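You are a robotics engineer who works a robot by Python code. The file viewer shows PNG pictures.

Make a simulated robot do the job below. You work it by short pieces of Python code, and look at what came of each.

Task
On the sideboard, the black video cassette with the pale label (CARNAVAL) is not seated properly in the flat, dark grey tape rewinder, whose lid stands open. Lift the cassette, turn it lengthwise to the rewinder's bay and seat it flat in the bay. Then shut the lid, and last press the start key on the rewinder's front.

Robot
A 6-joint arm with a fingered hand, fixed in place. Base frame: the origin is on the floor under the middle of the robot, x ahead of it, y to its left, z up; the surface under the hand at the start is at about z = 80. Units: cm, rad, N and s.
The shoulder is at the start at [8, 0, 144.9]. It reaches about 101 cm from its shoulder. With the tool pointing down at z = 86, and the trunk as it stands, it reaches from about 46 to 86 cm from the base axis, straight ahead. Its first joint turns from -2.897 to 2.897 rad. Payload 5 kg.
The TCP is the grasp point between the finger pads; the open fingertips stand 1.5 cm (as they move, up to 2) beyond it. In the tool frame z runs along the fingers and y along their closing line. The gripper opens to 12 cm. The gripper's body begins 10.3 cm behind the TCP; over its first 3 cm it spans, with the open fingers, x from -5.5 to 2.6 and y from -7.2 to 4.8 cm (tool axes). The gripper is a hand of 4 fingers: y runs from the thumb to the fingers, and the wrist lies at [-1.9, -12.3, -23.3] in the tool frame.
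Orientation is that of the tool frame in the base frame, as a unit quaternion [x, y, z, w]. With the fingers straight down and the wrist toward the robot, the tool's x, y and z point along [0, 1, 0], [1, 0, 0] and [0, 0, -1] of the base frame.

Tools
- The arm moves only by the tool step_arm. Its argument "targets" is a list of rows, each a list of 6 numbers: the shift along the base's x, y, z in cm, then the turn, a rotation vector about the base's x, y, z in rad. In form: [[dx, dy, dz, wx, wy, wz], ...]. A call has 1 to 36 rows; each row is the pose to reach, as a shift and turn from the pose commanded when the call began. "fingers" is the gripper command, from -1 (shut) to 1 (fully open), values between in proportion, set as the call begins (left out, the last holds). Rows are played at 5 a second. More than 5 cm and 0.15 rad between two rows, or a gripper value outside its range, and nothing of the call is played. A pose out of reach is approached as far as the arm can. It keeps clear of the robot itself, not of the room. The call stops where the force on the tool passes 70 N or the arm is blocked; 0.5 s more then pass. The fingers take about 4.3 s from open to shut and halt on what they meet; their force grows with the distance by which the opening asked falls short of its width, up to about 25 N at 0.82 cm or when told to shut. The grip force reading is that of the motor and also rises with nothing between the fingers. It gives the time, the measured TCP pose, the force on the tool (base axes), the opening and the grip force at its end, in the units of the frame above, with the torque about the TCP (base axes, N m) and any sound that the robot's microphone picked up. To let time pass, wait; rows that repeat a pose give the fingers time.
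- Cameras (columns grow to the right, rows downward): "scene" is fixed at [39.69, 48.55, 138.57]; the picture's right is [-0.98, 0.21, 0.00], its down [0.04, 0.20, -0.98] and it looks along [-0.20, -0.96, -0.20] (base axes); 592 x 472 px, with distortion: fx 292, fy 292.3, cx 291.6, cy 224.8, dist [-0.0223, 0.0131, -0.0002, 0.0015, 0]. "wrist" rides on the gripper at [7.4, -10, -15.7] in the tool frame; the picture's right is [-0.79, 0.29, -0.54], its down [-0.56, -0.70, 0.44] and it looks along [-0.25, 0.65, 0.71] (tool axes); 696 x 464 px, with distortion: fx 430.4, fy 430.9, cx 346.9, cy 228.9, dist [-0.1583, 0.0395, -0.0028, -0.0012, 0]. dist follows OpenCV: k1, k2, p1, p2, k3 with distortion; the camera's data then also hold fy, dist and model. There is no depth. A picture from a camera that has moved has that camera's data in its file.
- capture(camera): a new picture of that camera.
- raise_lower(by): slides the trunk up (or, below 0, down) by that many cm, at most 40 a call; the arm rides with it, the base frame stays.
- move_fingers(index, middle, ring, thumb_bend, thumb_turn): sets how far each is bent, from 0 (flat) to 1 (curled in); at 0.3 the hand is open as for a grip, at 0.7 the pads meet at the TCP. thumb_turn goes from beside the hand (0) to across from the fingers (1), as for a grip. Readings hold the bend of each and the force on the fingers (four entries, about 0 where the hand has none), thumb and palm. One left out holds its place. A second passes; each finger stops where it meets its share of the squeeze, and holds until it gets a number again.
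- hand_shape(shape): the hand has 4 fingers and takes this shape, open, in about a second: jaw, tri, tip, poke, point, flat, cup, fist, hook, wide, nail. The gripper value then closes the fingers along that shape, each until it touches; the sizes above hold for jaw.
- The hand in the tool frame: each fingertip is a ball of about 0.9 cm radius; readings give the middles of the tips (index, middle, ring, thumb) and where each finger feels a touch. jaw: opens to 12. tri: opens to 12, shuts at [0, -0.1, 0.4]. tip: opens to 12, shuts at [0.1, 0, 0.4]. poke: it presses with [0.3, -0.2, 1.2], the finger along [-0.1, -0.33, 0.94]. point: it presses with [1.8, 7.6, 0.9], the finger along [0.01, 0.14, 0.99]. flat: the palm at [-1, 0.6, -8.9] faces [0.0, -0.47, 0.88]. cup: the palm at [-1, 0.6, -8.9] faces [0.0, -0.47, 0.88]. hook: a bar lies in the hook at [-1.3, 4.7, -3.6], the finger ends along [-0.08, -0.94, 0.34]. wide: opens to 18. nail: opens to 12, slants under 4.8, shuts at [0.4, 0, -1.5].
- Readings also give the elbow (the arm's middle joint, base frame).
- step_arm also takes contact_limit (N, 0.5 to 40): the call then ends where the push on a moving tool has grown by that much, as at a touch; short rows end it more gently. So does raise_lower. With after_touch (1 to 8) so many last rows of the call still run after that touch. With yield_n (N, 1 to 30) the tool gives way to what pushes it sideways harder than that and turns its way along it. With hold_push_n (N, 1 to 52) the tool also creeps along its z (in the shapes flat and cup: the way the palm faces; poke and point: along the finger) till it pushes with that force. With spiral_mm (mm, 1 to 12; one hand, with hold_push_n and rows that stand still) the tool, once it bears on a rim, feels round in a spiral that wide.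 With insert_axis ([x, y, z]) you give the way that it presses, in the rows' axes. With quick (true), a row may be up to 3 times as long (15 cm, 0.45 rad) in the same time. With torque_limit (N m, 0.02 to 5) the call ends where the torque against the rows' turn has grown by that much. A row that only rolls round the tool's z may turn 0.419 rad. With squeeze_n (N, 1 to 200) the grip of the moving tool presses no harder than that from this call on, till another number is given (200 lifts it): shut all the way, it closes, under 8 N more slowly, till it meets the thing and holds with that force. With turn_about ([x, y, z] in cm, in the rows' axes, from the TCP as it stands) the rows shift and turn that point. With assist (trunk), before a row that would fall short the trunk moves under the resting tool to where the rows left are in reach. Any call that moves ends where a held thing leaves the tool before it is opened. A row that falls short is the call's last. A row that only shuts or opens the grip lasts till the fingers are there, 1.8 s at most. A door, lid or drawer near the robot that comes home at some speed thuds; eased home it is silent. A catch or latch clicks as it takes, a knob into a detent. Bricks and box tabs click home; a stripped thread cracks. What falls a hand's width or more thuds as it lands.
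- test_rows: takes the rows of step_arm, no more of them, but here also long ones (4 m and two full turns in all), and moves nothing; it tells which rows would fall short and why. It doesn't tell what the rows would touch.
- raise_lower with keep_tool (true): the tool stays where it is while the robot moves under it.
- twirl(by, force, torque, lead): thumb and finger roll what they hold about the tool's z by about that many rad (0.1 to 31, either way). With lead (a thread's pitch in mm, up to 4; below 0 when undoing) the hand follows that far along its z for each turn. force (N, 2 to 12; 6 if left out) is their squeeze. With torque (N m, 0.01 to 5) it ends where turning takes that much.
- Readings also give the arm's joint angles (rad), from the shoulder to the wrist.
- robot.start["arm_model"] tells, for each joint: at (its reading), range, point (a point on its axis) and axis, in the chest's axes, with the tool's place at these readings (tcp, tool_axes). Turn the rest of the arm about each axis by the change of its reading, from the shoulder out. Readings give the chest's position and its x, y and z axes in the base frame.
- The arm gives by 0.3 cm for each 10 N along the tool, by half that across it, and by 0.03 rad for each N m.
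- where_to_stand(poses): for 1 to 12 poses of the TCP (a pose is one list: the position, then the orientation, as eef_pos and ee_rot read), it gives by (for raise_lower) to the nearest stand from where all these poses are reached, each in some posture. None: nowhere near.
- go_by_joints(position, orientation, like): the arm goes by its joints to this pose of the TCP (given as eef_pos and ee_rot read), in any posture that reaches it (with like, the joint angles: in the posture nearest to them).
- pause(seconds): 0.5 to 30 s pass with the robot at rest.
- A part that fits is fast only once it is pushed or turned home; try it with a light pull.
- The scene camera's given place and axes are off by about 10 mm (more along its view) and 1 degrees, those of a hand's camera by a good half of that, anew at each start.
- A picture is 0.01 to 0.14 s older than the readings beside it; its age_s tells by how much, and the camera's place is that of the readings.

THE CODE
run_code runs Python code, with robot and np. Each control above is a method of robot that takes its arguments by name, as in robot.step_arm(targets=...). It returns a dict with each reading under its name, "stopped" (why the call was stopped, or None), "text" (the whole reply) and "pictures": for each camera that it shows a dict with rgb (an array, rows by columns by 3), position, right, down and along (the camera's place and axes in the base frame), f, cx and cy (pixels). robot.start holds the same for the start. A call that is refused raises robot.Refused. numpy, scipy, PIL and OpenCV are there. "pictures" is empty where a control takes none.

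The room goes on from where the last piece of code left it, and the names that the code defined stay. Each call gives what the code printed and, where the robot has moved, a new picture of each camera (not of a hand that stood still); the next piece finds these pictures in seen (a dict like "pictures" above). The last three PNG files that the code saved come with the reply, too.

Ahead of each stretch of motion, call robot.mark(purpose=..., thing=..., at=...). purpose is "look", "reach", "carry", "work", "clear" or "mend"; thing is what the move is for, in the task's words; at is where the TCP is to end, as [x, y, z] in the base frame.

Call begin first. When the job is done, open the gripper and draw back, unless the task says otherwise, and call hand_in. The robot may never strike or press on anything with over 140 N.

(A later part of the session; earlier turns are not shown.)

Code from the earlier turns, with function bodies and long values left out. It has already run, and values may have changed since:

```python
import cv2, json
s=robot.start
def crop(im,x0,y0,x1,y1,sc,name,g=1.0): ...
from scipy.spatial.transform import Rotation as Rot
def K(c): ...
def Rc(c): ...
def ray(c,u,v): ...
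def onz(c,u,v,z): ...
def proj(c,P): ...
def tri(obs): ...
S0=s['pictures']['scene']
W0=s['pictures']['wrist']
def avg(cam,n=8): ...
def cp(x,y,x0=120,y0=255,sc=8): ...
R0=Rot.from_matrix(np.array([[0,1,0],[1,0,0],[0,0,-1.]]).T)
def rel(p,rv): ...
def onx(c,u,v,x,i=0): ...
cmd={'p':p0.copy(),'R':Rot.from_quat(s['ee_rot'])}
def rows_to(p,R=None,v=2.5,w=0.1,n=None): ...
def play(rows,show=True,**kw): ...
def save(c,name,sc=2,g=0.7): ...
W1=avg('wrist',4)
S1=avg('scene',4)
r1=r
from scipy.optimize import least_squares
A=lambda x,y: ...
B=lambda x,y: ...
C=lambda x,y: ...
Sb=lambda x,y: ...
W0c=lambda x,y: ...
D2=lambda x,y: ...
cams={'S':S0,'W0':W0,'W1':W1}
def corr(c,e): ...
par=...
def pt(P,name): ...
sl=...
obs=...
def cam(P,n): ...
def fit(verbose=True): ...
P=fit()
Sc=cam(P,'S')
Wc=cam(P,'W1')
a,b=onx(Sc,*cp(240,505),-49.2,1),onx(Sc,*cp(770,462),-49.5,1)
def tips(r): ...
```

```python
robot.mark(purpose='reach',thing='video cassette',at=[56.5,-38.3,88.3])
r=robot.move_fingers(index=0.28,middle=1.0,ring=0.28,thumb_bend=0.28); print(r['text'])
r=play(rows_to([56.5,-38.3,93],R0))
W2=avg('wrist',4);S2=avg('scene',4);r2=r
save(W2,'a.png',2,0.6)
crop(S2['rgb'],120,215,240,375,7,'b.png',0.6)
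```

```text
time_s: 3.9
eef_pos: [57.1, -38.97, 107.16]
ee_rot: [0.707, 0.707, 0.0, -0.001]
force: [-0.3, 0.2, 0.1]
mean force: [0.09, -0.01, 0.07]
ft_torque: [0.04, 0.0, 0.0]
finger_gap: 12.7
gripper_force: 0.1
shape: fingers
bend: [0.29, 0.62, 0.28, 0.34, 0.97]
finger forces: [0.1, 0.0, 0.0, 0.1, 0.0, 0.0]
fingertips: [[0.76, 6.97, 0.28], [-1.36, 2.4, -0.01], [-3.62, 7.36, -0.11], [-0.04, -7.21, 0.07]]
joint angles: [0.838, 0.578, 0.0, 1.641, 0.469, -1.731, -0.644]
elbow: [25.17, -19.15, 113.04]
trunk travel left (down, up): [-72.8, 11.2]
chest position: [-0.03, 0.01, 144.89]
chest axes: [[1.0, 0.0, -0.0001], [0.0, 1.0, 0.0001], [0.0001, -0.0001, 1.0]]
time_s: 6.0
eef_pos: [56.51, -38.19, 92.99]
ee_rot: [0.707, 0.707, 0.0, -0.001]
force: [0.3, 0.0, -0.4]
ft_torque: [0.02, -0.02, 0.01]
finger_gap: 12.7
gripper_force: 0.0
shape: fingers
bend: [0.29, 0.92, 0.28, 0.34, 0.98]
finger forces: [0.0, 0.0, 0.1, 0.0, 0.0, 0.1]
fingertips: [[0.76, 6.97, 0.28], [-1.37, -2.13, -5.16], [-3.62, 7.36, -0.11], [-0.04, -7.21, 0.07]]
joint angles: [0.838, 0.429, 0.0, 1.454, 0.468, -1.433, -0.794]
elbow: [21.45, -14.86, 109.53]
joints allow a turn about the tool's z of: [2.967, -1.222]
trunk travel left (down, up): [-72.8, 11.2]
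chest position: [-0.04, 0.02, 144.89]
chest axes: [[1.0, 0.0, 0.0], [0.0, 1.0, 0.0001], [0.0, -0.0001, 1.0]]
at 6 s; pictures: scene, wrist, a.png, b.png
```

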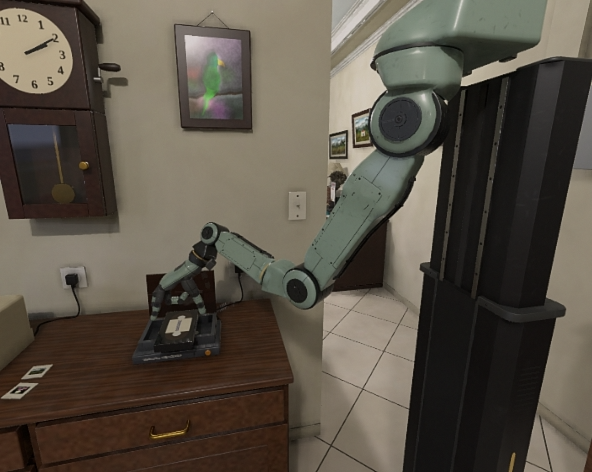

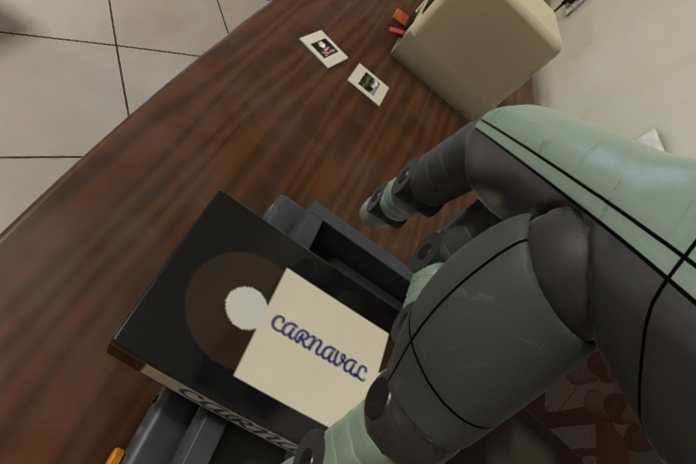

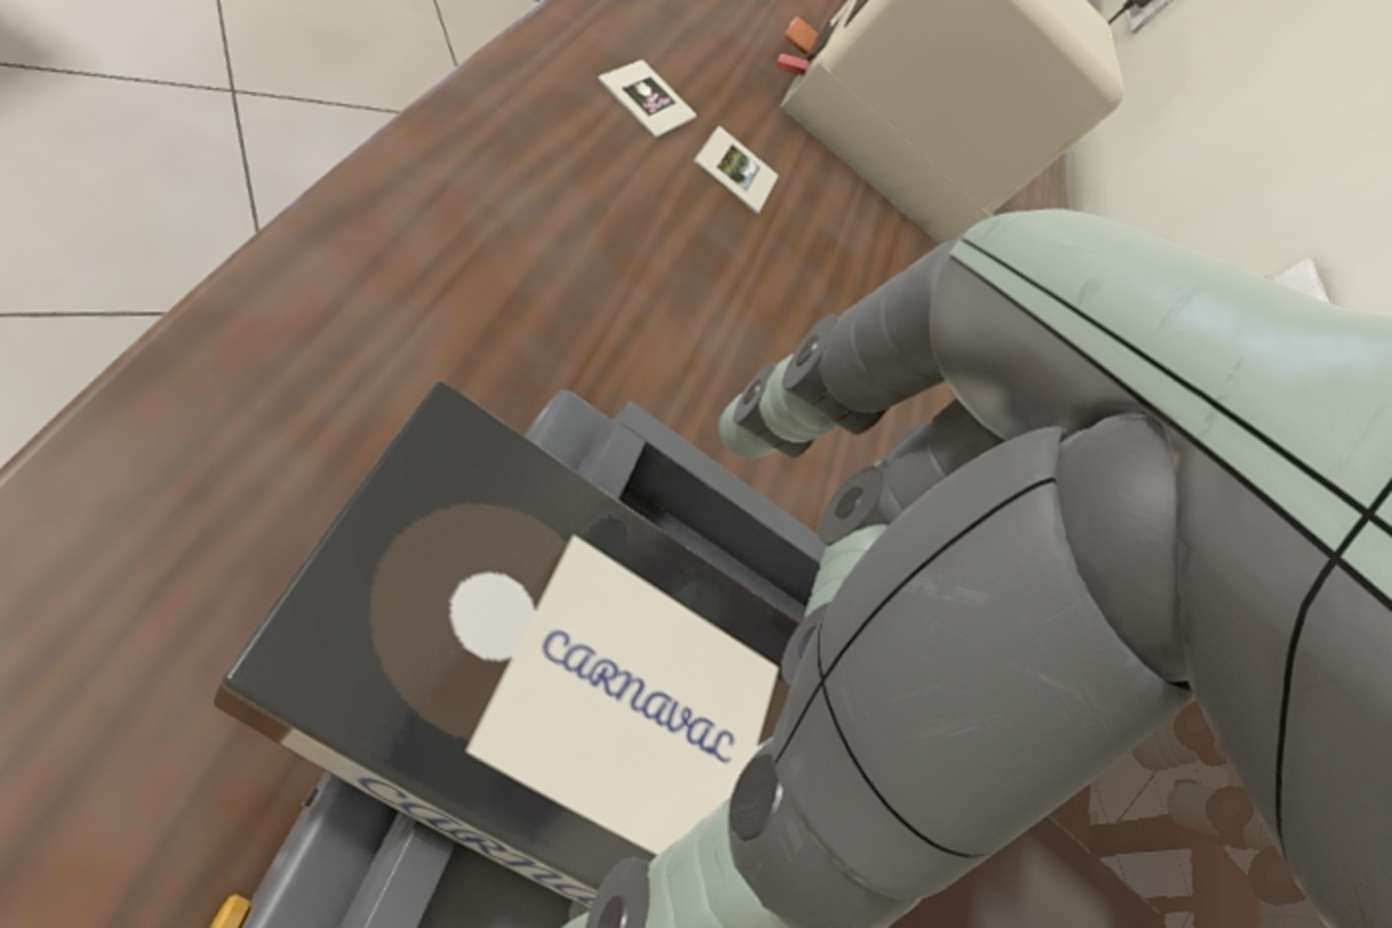

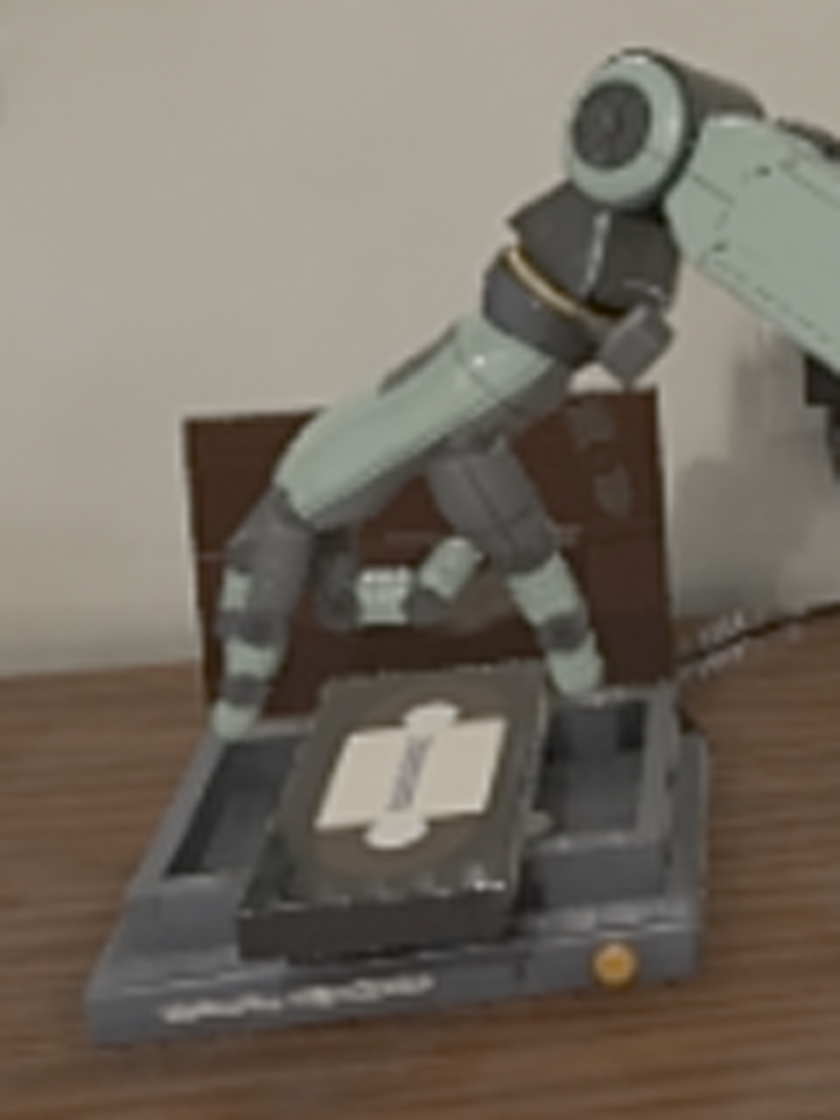

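```python
crop(W2['rgb'],200,180,420,350,5,'a.png',0.55)
crop(W2['rgb'],90,320,290,464,5,'b.png',0.55)
crop(W2['rgb'],290,20,400,115,8,'c.png',0.7)
```

```text
at 6 s; pictures: a.png, b.png, c.png
```

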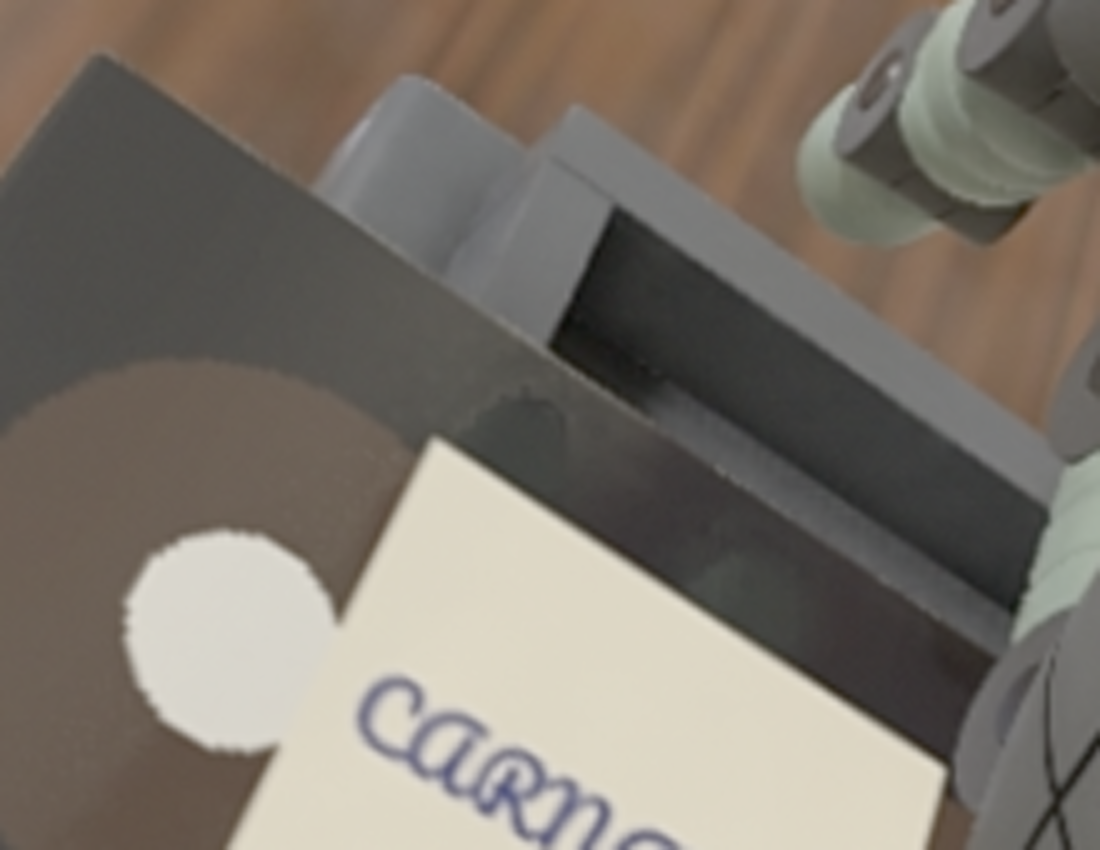

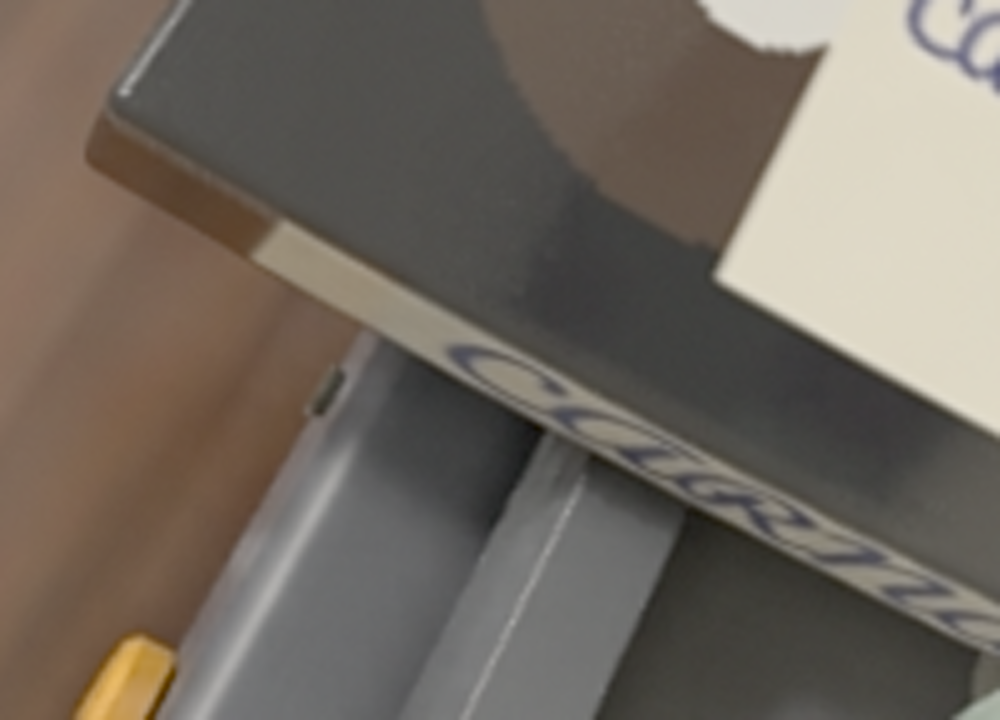

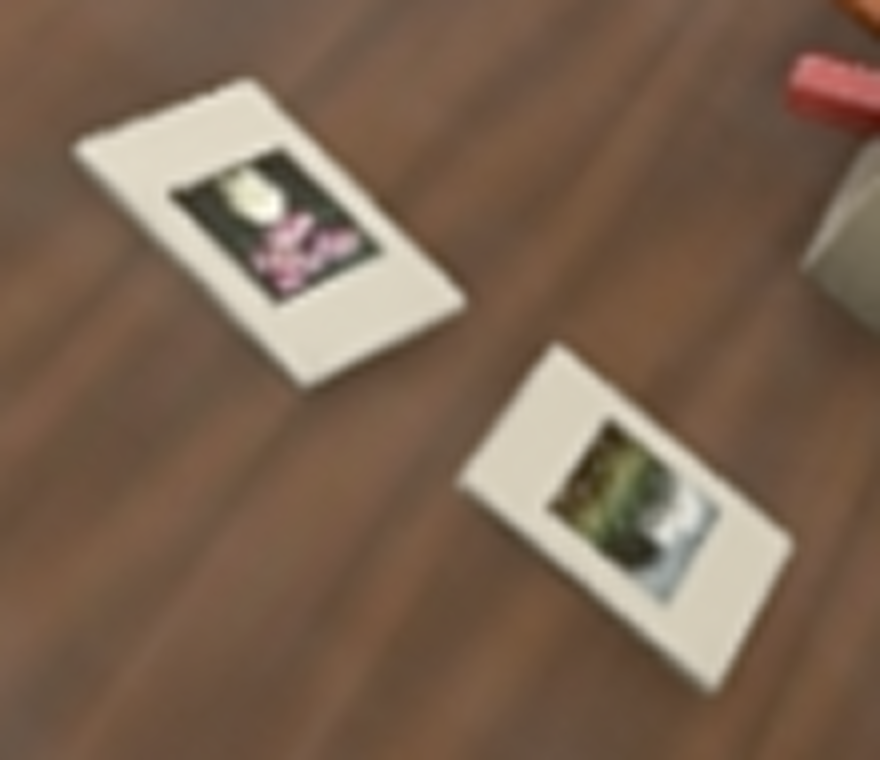

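```python
cams['W2']=W2
A2=lambda x,y:cp(x,y,200,180,5); B2=lambda x,y:cp(x,y,90,320,5); C2=lambda x,y:cp(x,y,290,20,8)
obs+=[('W2',('cas',1,1),A2(99,46),.8),('W2',('cas',-1,1),B2(104,104),.8),('W2',('cas',-1,1,0),B2(80,160),.8),
('W2',('lab',1,1),A2(433,434),.4),('W2',('lab',1,-1),A2(949,767),.4),('W2',('lab',-1,1),B2(713,277),.4),
('W2',('bin',1,1),A2(614,204),.5),('W2',('bout',1,1),A2(578,101),.7)]
for k,q in zip(sl,[(248,76),(70,150),(304,387),(468,301),(556,340),(456,483),(714,692),(796,543)]): obs.append(('W2',('tab',k),C2(*q),.6))
t1=tips(r1);t2=tips(r2);t0=tips(s)
obs+=[('W1',('fix',tuple(t1[0])),cp(168,580,340,100,5),1.5),('W1',('fix',tuple(t1[1])),cp(320,692,340,100,5),1.5),('W1',('fix',tuple(t1[2])),cp(485,772,340,100,5),1.5),
('S',('fix',tuple(t2[0])),cp(234,718,120,215,7),.7),('S',('fix',tuple(t2[3])),cp(578,674,120,215,7),.7),
('S',('fix',tuple(t1[0])),cp(203,925,125,170,9),.7),('S',('fix',tuple(t1[3])),cp(645,888,125,170,9),.7),
('S',('fix',tuple(t0[3])),cp(533,753,60,120,6),.7),('S',('fix',tuple(t0[0])),cp(146,780,60,120,6),.7)]
par['cL']=(18.7,.3);par['cW']=(10.3,.3)
def addview(n):
    for i in range(6): par['s'+n+str(i)]=(0,.04 if i<3 else .0012)
for n in('W0','W1','W2'): addview(n)
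def cam(P,n):
    e=np.array([P[('e%d' if n[0]=='S' else 'w%d')%i]+P.get('s'+n+str(i),0) for i in range(6)]); return corr(cams[n],e)
P=fit()
```

```text
cx=56.692(0.111), cy=-39.119(0.102), cz=88.344(0.128), ca=-0.006(0.005), cL=18.688(0.099), cW=10.052(0.075), lL=7.688(0.045), lW=6.937(0.042), bx=56.917(0.138), by=-42.400(0.129), ba=0.003(0.006), bL=19.643(0.186), bW=11.390(0.070), bt=1.202(0.032), bd=2.632(0.160), ct=2.443(0.052), tz=80.095(0.179), w0=-0.104(0.103), e0=0.305(0.405), w1=-0.066(0.106), e1=0.149(0.402), w2=0.295(0.167), e2=0.389(0.404), w3=-0.004(0.004), e3=0.011(0.004), w4=0.003(0.004), e4=0.000(0.004), w5=0.001(0.003), e5=0.005(0.003)
('W1', ('cas', 1, 1)) [-0.82  2.2 ]
('W1', ('cas', -1, 1)) [-1.28  0.49]
('W1', ('cas', 1, -1)) [-0.94  3.65]
('W1', ('lab', 1, 1)) [ 0.57 -0.88]
('S', ('cas', 1, -1)) [1.69 0.1 ]
('W2', ('cas', 1, 1)) [-0.73  3.28]
('W2', ('cas', -1, 1, 0)) [-0.85  2.05]
('W2', ('lab', 1, 1)) [ 0.85 -0.44]
('W2', ('lab', -1, 1)) [ 0.06 -0.76]
cost 58.02039381116498 77
at 6 s; pictures: none, as the robot has not moved
```

```python
par['lx']=(0,.5);par['ly']=(0,.1);par['lz']=(0.04,.03)
pt0=pt
def pt(P,n):
    q=pt0(P,n)
    return q+[P['lx'],P['ly'],P['lz']] if n[0]=='lab' else q
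P=fit()
```

```text
cx=56.871(0.112), cy=-39.054(0.107), cz=88.417(0.127), ca=0.001(0.005), cL=18.673(0.099), cW=10.172(0.063), lL=7.664(0.040), lW=6.881(0.038), bx=56.903(0.137), by=-42.341(0.127), ba=0.003(0.006), bL=19.595(0.185), bW=11.366(0.069), bt=1.201(0.032), bd=2.637(0.160), ct=2.467(0.046), tz=80.161(0.176), w0=-0.075(0.102), e0=0.278(0.400), w1=-0.032(0.106), e1=0.153(0.402), w2=0.277(0.164), e2=0.435(0.401), w3=-0.005(0.003), e3=0.010(0.004), w4=0.005(0.004), e4=0.001(0.004), w5=0.000(0.003), e5=0.006(0.003), lx=-0.259(0.028), ly=-0.001(0.037), lz=0.039(0.029)
cost 22.529684010240207 77
at 6 s; pictures: none, as the robot has not moved
```

```python
Rg=Rot.from_rotvec([0.07,0,0])*R0
robot.mark(purpose='reach',thing='video cassette',at=[56.87,-38.25,88.33])
r=play(rows_to([56.87,-38.25,88.33],Rg,v=1.2),contact_limit=4,squeeze_n=10)
if not r['stopped']:
    r=robot.move_fingers(index=0.46,ring=0.46,thumb_bend=0.46); print(r['text'])
W3=avg('wrist',4);S3=avg('scene',4);r3=r
save(W3,'a.png',2,0.6)
crop(S3['rgb'],120,235,240,375,7,'b.png',0.6)
```

```text
time_s: 8.3
eef_pos: [56.77, -38.24, 88.34]
ee_rot: [0.707, 0.707, 0.023, -0.021]
force: [-0.3, -0.5, 0.3]
ft_torque: [0.02, -0.03, 0.04]
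finger_gap: 12.72
gripper_force: 0.0
shape: fingers
bend: [0.29, 0.97, 0.28, 0.34, 0.97]
finger forces: [0.0, 0.1, 0.0, 0.1, 0.0, 0.1]
fingertips: [[0.76, 6.97, 0.28], [-1.28, -1.44, -6.39], [-3.62, 7.36, -0.11], [-0.02, -7.21, 0.17]]
joint angles: [0.85, 0.45, 0.0, 1.283, 0.524, -1.342, -0.848]
elbow: [22.17, -16.1, 109.97]
joints allow a turn about the tool's z of: [2.618, -0.873]
trunk travel left (down, up): [-72.8, 11.2]
chest position: [-0.03, 0.01, 144.89]
chest axes: [[1.0, 0.0, -0.0001], [0.0, 1.0, 0.0001], [0.0001, -0.0001, 1.0]]
time_s: 9.6
eef_pos: [56.76, -38.23, 88.32]
ee_rot: [0.706, 0.708, 0.022, -0.021]
force: [0.4, 0.5, -0.3]
mean force: [-0.18, 0.1, -0.04]
ft_torque: [-0.03, -0.09, 0.02]
finger_gap: 10.85
gripper_force: 3.9
shape: fingers
bend: [0.32, 0.99, 0.36, 0.41, 0.97]
finger forces: [0.0, 0.0, 3.8, 0.1, 3.9, 0.0]
fingertips: [[0.93, 6.61, 0.36], [-1.35, -0.96, -6.73], [-3.73, 6.07, 0.33], [0.35, -5.72, 0.37]]
touch: [-, -, [-3.69, 5.23, 0.31], [0.48, -4.93, 0.33]]
joint angles: [0.85, 0.449, 0.0, 1.283, 0.524, -1.34, -0.85]
elbow: [22.02, -16.12, 109.92]
trunk travel left (down, up): [-72.8, 11.2]
chest position: [-0.03, 0.01, 144.89]
chest axes: [[1.0, 0.0, -0.0001], [0.0, 1.0, 0.0001], [0.0001, -0.0001, 1.0]]
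at 10 s; pictures: scene, wrist, a.png, b.png
```

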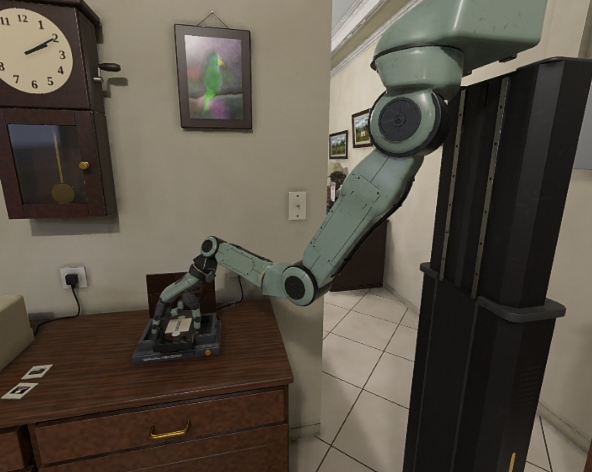

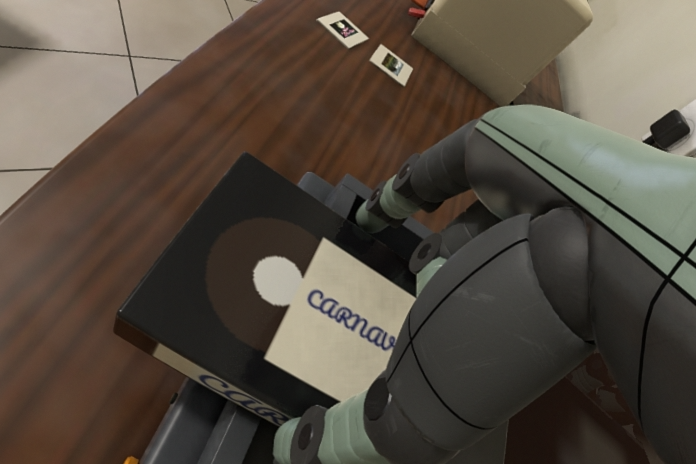

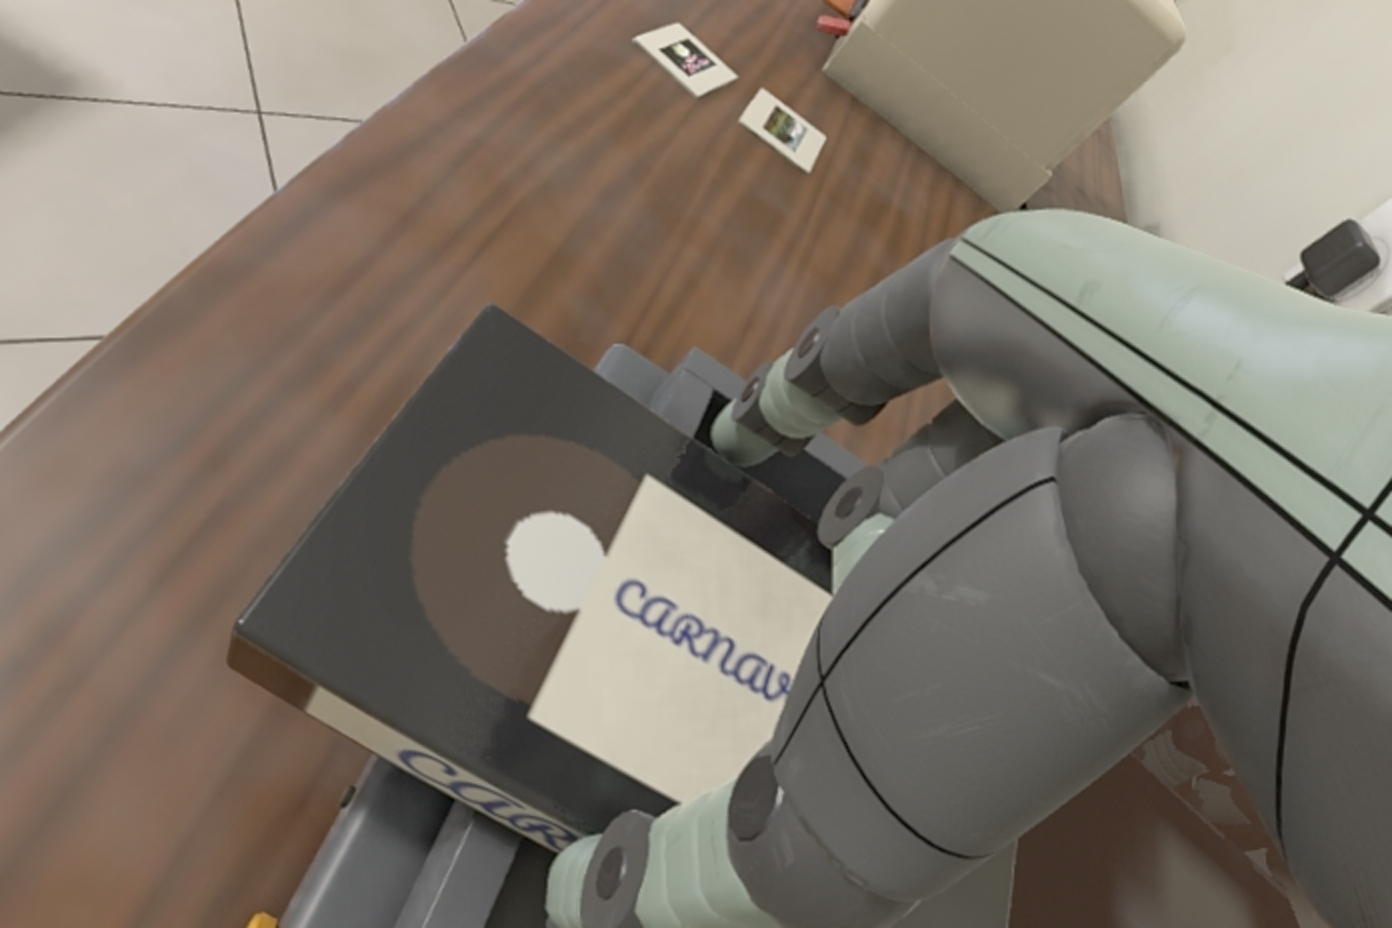

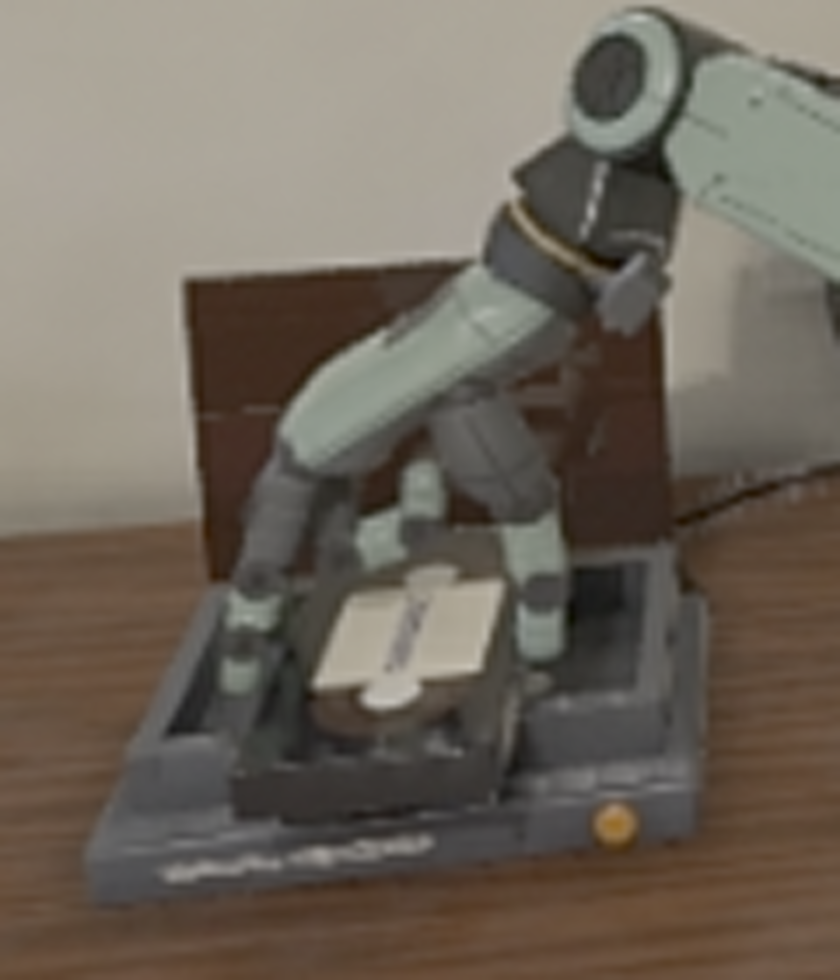

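```python
r=robot.pause(seconds=1.0); print(r['text'])
```

```text
time_s: 10.6
eef_pos: [56.77, -38.23, 88.34]
ee_rot: [0.706, 0.708, 0.022, -0.021]
force: [0.5, 0.3, -0.5]
mean force: [0.59, 0.44, -0.18]
ft_torque: [0.0, -0.08, 0.02]
finger_gap: 10.54
gripper_force: 4.1
shape: fingers
bend: [0.34, 1.0, 0.36, 0.39, 0.97]
finger forces: [0.2, 0.1, 3.7, 0.1, 3.6, 0.1]
fingertips: [[0.9, 6.37, 0.47], [-1.25, -0.92, -6.76], [-3.73, 6.07, 0.33], [0.35, -5.72, 0.37]]
touch: [-, -, [-3.61, 5.27, 0.29], [0.27, -4.84, 0.26]]
joint angles: [0.85, 0.45, 0.0, 1.283, 0.524, -1.34, -0.85]
elbow: [22.02, -16.12, 109.92]
trunk travel left (down, up): [-72.8, 11.2]
chest position: [-0.03, 0.02, 144.89]
chest axes: [[1.0, 0.0, -0.0001], [0.0, 1.0, 0.0001], [0.0001, -0.0001, 1.0]]
at 11 s; pictures: scene, wrist
```

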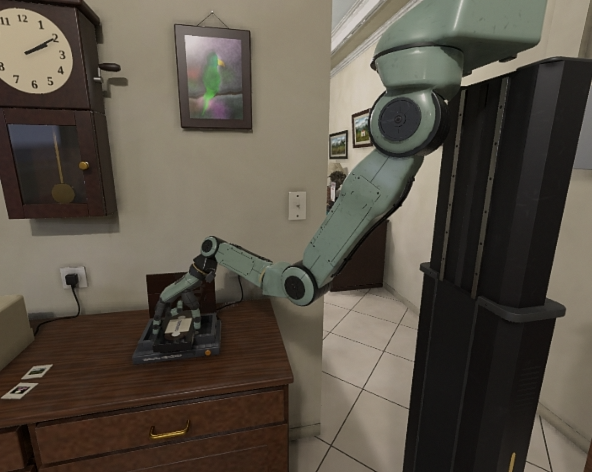

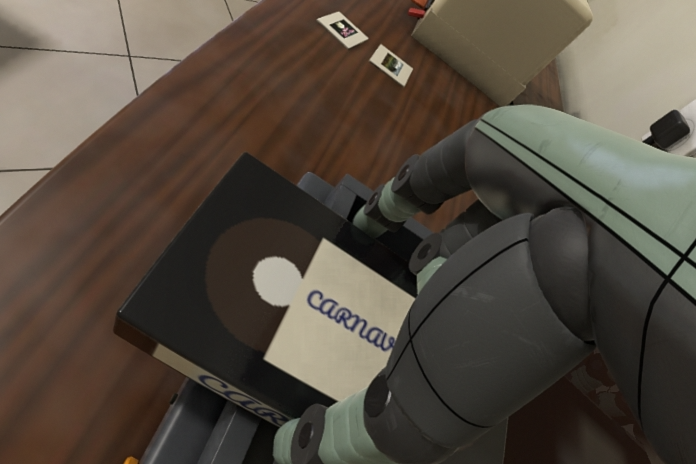

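```python
r=robot.pause(seconds=1.5); print(r['text'])
```

```text
time_s: 12.1
eef_pos: [56.77, -38.23, 88.34]
ee_rot: [0.706, 0.708, 0.022, -0.021]
force: [0.7, 0.2, 0.4]
mean force: [0.37, 0.49, -0.08]
ft_torque: [0.0, -0.06, 0.01]
finger_gap: 10.53
gripper_force: 4.0
shape: fingers
bend: [0.34, 1.0, 0.36, 0.39, 0.97]
finger forces: [0.2, 0.1, 3.8, 0.0, 3.6, 0.1]
fingertips: [[0.9, 6.37, 0.47], [-1.25, -0.92, -6.76], [-3.73, 6.07, 0.33], [0.35, -5.72, 0.37]]
touch: [-, -, [-3.73, 5.32, 0.28], [0.29, -4.94, 0.3]]
joint angles: [0.85, 0.449, 0.0, 1.283, 0.524, -1.34, -0.85]
elbow: [22.02, -16.12, 109.92]
trunk travel left (down, up): [-72.8, 11.2]
chest position: [-0.03, 0.02, 144.89]
chest axes: [[1.0, 0.0, -0.0001], [0.0, 1.0, 0.0001], [0.0001, -0.0001, 1.0]]
at 12 s; pictures: scene, wrist
```

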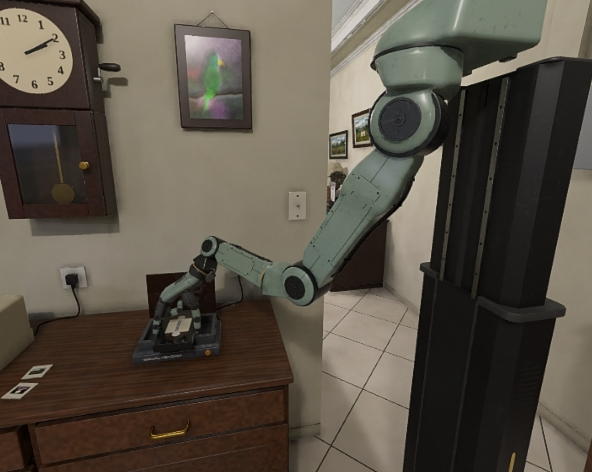

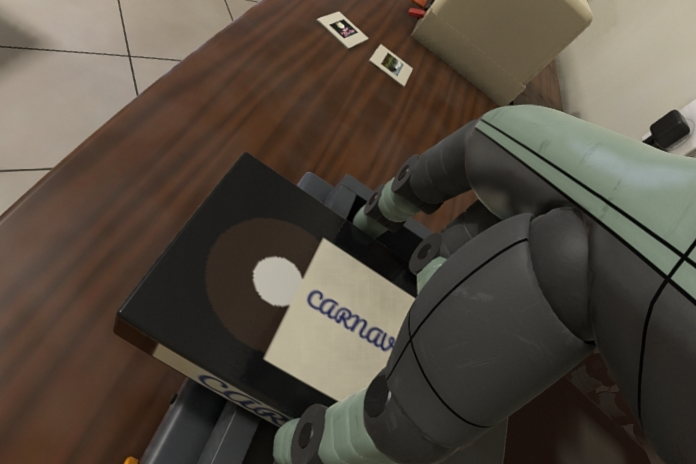

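```python
r=robot.move_fingers(index=0.6,thumb_bend=0.6); print(r['text'])
```

```text
time_s: 13.0
eef_pos: [56.76, -38.26, 88.35]
ee_rot: [0.707, 0.706, 0.023, -0.021]
force: [0.0, 0.0, 0.6]
mean force: [0.17, -0.08, 0.25]
ft_torque: [0.02, -0.03, 0.01]
finger_gap: 10.3
gripper_force: 8.4
shape: fingers
bend: [0.34, 1.0, 0.36, 0.4, 0.97]
finger forces: [4.2, 0.1, 4.7, 0.0, 8.1, 0.0]
fingertips: [[0.9, 6.2, 0.62], [-1.25, -0.92, -6.76], [-3.73, 6.07, 0.33], [0.43, -5.58, 0.45]]
touch: [[0.96, 5.54, 0.31], -, [-3.67, 5.41, 0.35], [0.43, -4.74, 0.32]]
joint angles: [0.852, 0.449, 0.0, 1.283, 0.525, -1.34, -0.848]
elbow: [21.95, -15.78, 110.13]
trunk travel left (down, up): [-72.8, 11.2]
chest position: [-0.03, 0.0, 144.89]
chest axes: [[1.0, 0.0, -0.0001], [0.0, 1.0, 0.0002], [0.0001, -0.0002, 1.0]]
at 13 s; pictures: scene, wrist
```

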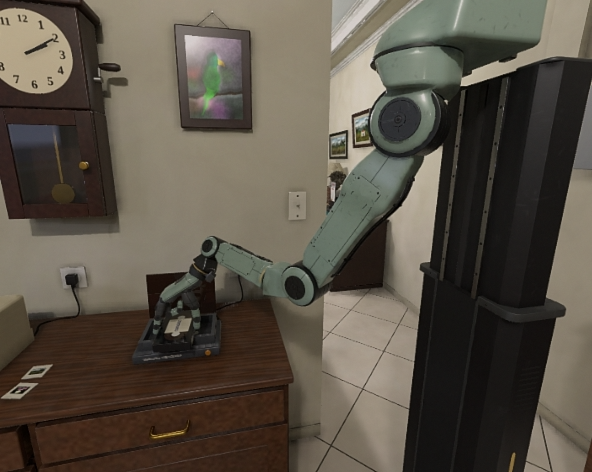

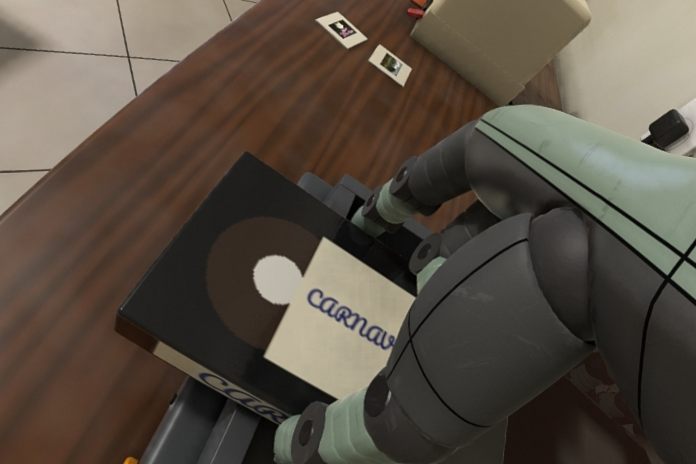

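```python
robot.mark(purpose='carry',thing='video cassette',at=[57.7,-41.9,87.5])
r=play([[0,0,0.4,0,0,0],[0,0.2,1.0,0,0,0],[0,0.7,1.6,0,0,0],[0,1.3,2.1,0,0,0],[0,1.7,2.4,0,0,0]])
W4=avg('wrist',4);S4=avg('scene',4);r4=r
save(W4,'a.png',2,0.6)
crop(S4['rgb'],120,235,240,375,7,'b.png',0.6)
```

```text
time_s: 14.3
eef_pos: [56.76, -36.51, 90.77]
ee_rot: [0.707, 0.707, 0.025, -0.023]
force: [-0.2, 0.9, -1.8]
ft_torque: [0.04, -0.02, 0.02]
finger_gap: 10.3
gripper_force: 8.4
shape: fingers
bend: [0.34, 1.0, 0.36, 0.4, 0.97]
finger forces: [3.9, 0.0, 4.6, 0.0, 8.4, 0.0]
fingertips: [[0.99, 6.21, 0.61], [-1.25, -0.92, -6.76], [-3.73, 6.07, 0.33], [0.43, -5.58, 0.45]]
touch: [[0.98, 5.51, 0.28], -, [-3.66, 5.34, 0.31], [0.39, -4.86, 0.24]]
joint angles: [0.834, 0.422, 0.0, 1.395, 0.513, -1.408, -0.789]
elbow: [21.83, -15.04, 109.59]
joints allow a turn about the tool's z of: [2.793, -1.047]
trunk travel left (down, up): [-72.8, 11.2]
chest position: [-0.02, 0.01, 144.89]
chest axes: [[1.0, 0.0, -0.0002], [0.0, 1.0, 0.0001], [0.0002, -0.0001, 1.0]]
at 14 s; pictures: scene, wrist, a.png, b.png
```

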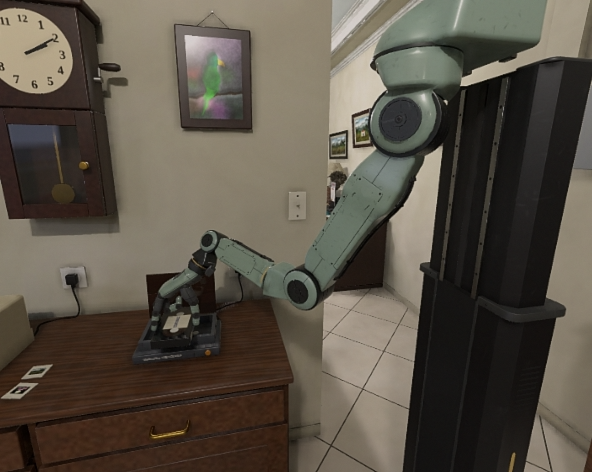

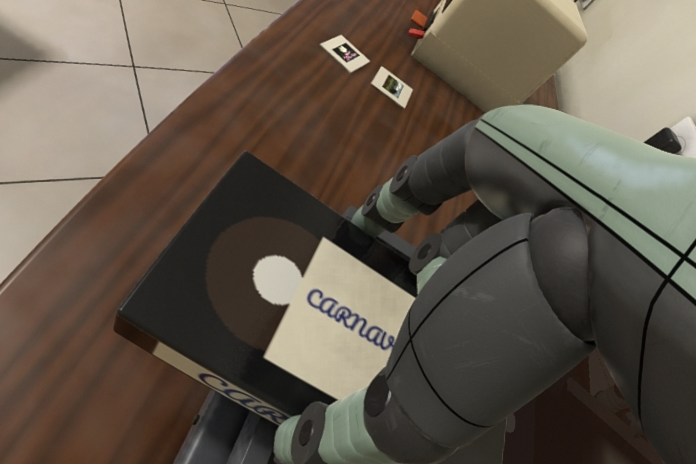

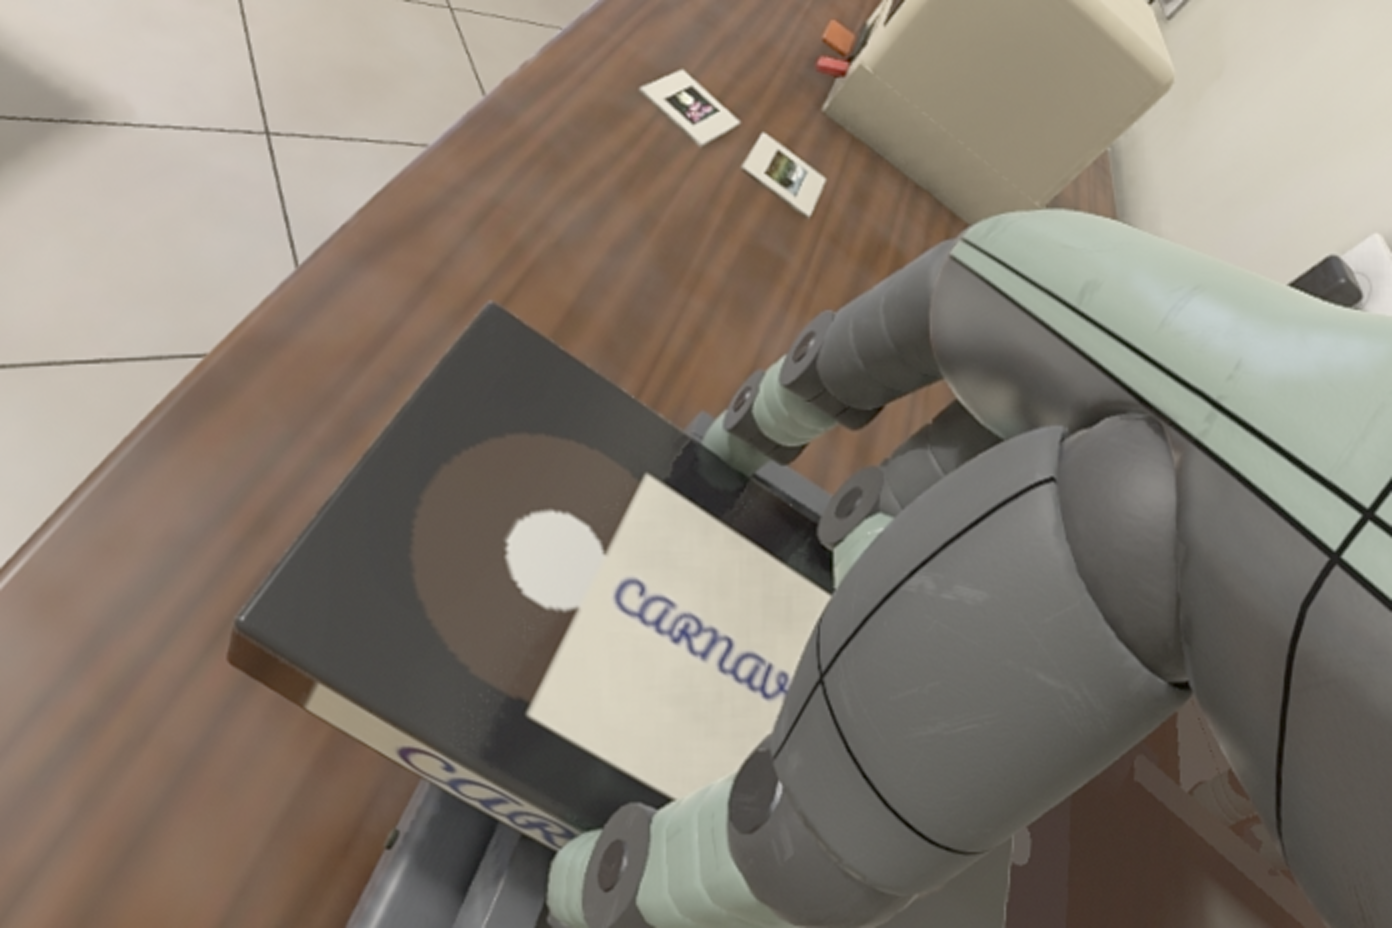

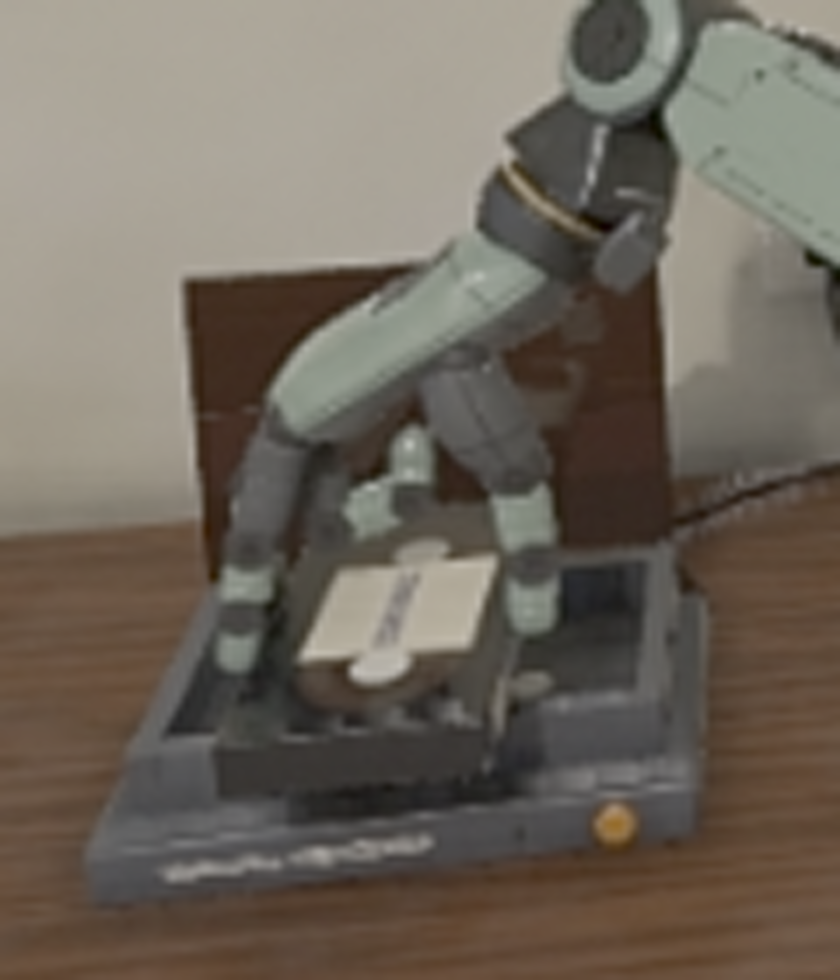

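```python
def caspts(P,names):
    Q=dict(P);Q.update(cx=0,cy=0,cz=0,ca=0); return np.array([pt(Q,n) for n in names])
def caspose(ob,x0,sg=(3,3,1,.1,.1,.3)):
    def res(x):
        Rr=Rot.from_rotvec([x[3],x[4],0])*Rot.from_rotvec([0,0,x[5]])
        return np.concatenate([(proj(c,Rr.apply(caspts(P,[n]))+x[:3])[0]-uv)/w for c,n,uv,w in ob]+[(x-x0)/sg])
    o=least_squares(res,x0); print('pose',np.round(o.x,3).tolist(),'res',o.fun[:-6]); x=o.x
    return x[:3],Rot.from_rotvec([x[3],x[4],0])*Rot.from_rotvec([0,0,x[5]])
def cw(c): return corr(c,np.array([P['w%d'%i] for i in range(6)]))
Sc=cam(P,'S')
def refine(c,uv,w=4):
    g=cv2.cvtColor(c['rgb'].astype(np.float32),cv2.COLOR_RGB2GRAY)
    return cv2.cornerSubPix(g,np.array([[uv]],np.float32),(w,w),(-1,-1),(3,40,.001))[0,0]
def wob(W):
    c=cw(W)
    return [(c,('cas',1,1),D2(491,301),.8),(c,('cas',-1,1),D2(233,625),.8),(c,('cas',-1,1,0),D2(225,662),.8),(c,('lab',1,1),refine(W,D2(645,473)),.4),(c,('lab',-1,1),refine(W,D2(527,715)),.4)]
S7=lambda x,y:cp(x,y,120,235,7)
ob=wob(W4)+[(Sc,('lab',1,1),S7(298,661),.6),(Sc,('lab',-1,1),S7(474,646),.6),(Sc,('lab',-1,-1),S7(499,556),.6),(Sc,('lab',1,-1),S7(339,570),.6)]
pc,Rcas=caspose(ob,np.array([57,-37.3,90.8,0,0,0]))
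Rt=Rot.from_quat(r4['ee_rot']); pt_=np.array(r4['eef_pos'])
c_t=Rt.inv().apply(pc-pt_); R_ct=Rt.inv()*Rcas; print('cas in tool',c_t, 'tips below top',pc[2]-tips(r4)[:,2])
def tool_for(pc,yaw):
    Rt=Rot.from_rotvec([0,0,yaw])*R_ct.inv(); return np.array(pc)-Rt.apply(c_t),Rt
def rowsfrom(poses): return [list(p-cmd['p'])+list((R*cmd['R'].inv()).as_rotvec()) for p,R in poses]
y0=Rcas.as_rotvec()[2]; n=18; poses=[]
for i in range(1,n+1):
    t=i/n; a=0.4*t+0.6*(3*t*t-2*t**3); b=np.clip((t-0.5)/0.5,0,1); b=3*b*b-2*b**3
    poses.append(tool_for([pc[0]+(56.9-pc[0])*a,pc[1]+(-41.3-pc[1])*b,pc[2]+(89.8-pc[2])*b],y0+(-np.pi/2-y0)*a))
rows=rowsfrom(poses); print(np.array(rows)[[0,8,-1]])
print(robot.test_rows(targets=[[float(x) for x in q] for q in rows])['text'])
```

```text
pose [56.821, -37.465, 90.54, 0.01, 0.008, -0.025] res [ 0.05 -0.19  0.68 -1.21  0.47  1.05 -0.34 -0.63 -0.19  0.47  1.17  0.41
  0.28  0.14  0.75  0.15  1.18  0.09]
cas in tool [-0.97  0.06  0.16] tips below top [ 0.29 -6.89  0.34  0.21]
[[-0.07  0.04  0.03 -0.01 -0.01 -0.04]
 [ 0.61 -0.19  0.03 -0.02 -0.01 -0.77]
 [ 0.98 -4.66 -0.71 -0.02  0.   -1.55]]
every row is in reach
fingertips at the last pose, as now bent (base frame): [[58.9, -47.3, 89.6], [56.1, -40.2, 96.8], [54.2, -47.3, 89.6], [58.0, -35.6, 89.6]]
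at 14 s; pictures: scene, wrist
```

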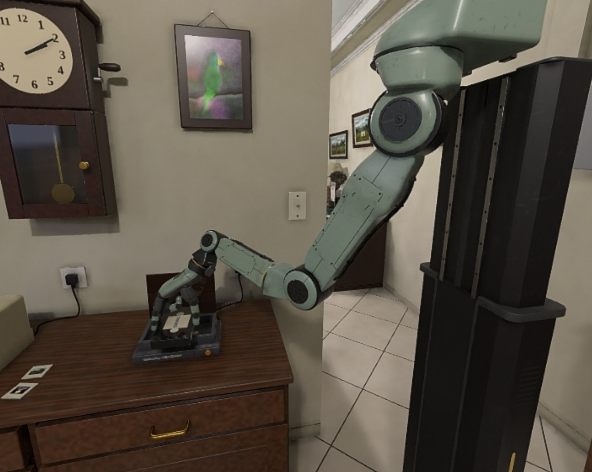

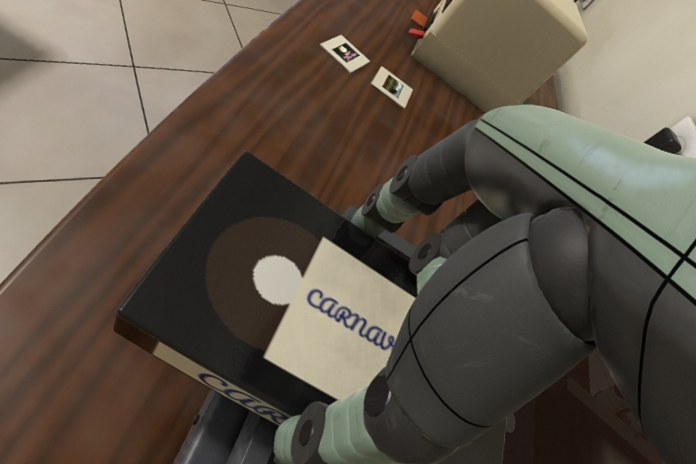

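```python
robot.mark(purpose='carry',thing='video cassette',at=[57.8,-41.9,87.5])
r=play(rows)
W5=avg('wrist',4);S5=avg('scene',4);r5=r
save(W5,'a.png',2,0.6)
crop(S5['rgb'],120,235,240,375,7,'b.png',0.6)
```

```text
time_s: 18.2
eef_pos: [57.77, -41.1, 90.0]
ee_rot: [0.999, 0.014, 0.029, 0.005]
force: [-0.4, -1.3, -2.8]
ft_torque: [0.0, -0.03, 0.01]
finger_gap: 10.3
gripper_force: 8.3
shape: fingers
bend: [0.34, 1.0, 0.36, 0.4, 0.97]
finger forces: [3.7, 0.1, 4.6, 0.0, 8.3, 0.0]
fingertips: [[0.99, 6.21, 0.61], [-1.25, -0.92, -6.76], [-3.73, 6.07, 0.33], [0.43, -5.58, 0.45]]
touch: [[1.06, 5.42, 0.33], -, [-3.61, 5.26, 0.32], [0.35, -4.89, 0.26]]
joint angles: [0.557, 0.424, 0.0, 1.365, -0.515, -1.374, 1.002]
elbow: [25.02, -10.79, 109.64]
joints allow a turn about the tool's z of: [1.047, -2.443]
trunk travel left (down, up): [-72.8, 11.2]
chest position: [-0.01, 0.0, 144.89]
chest axes: [[1.0, 0.0, -0.0002], [0.0, 1.0, 0.0002], [0.0002, -0.0002, 1.0]]
at 18 s; pictures: scene, wrist, a.png, b.png
```

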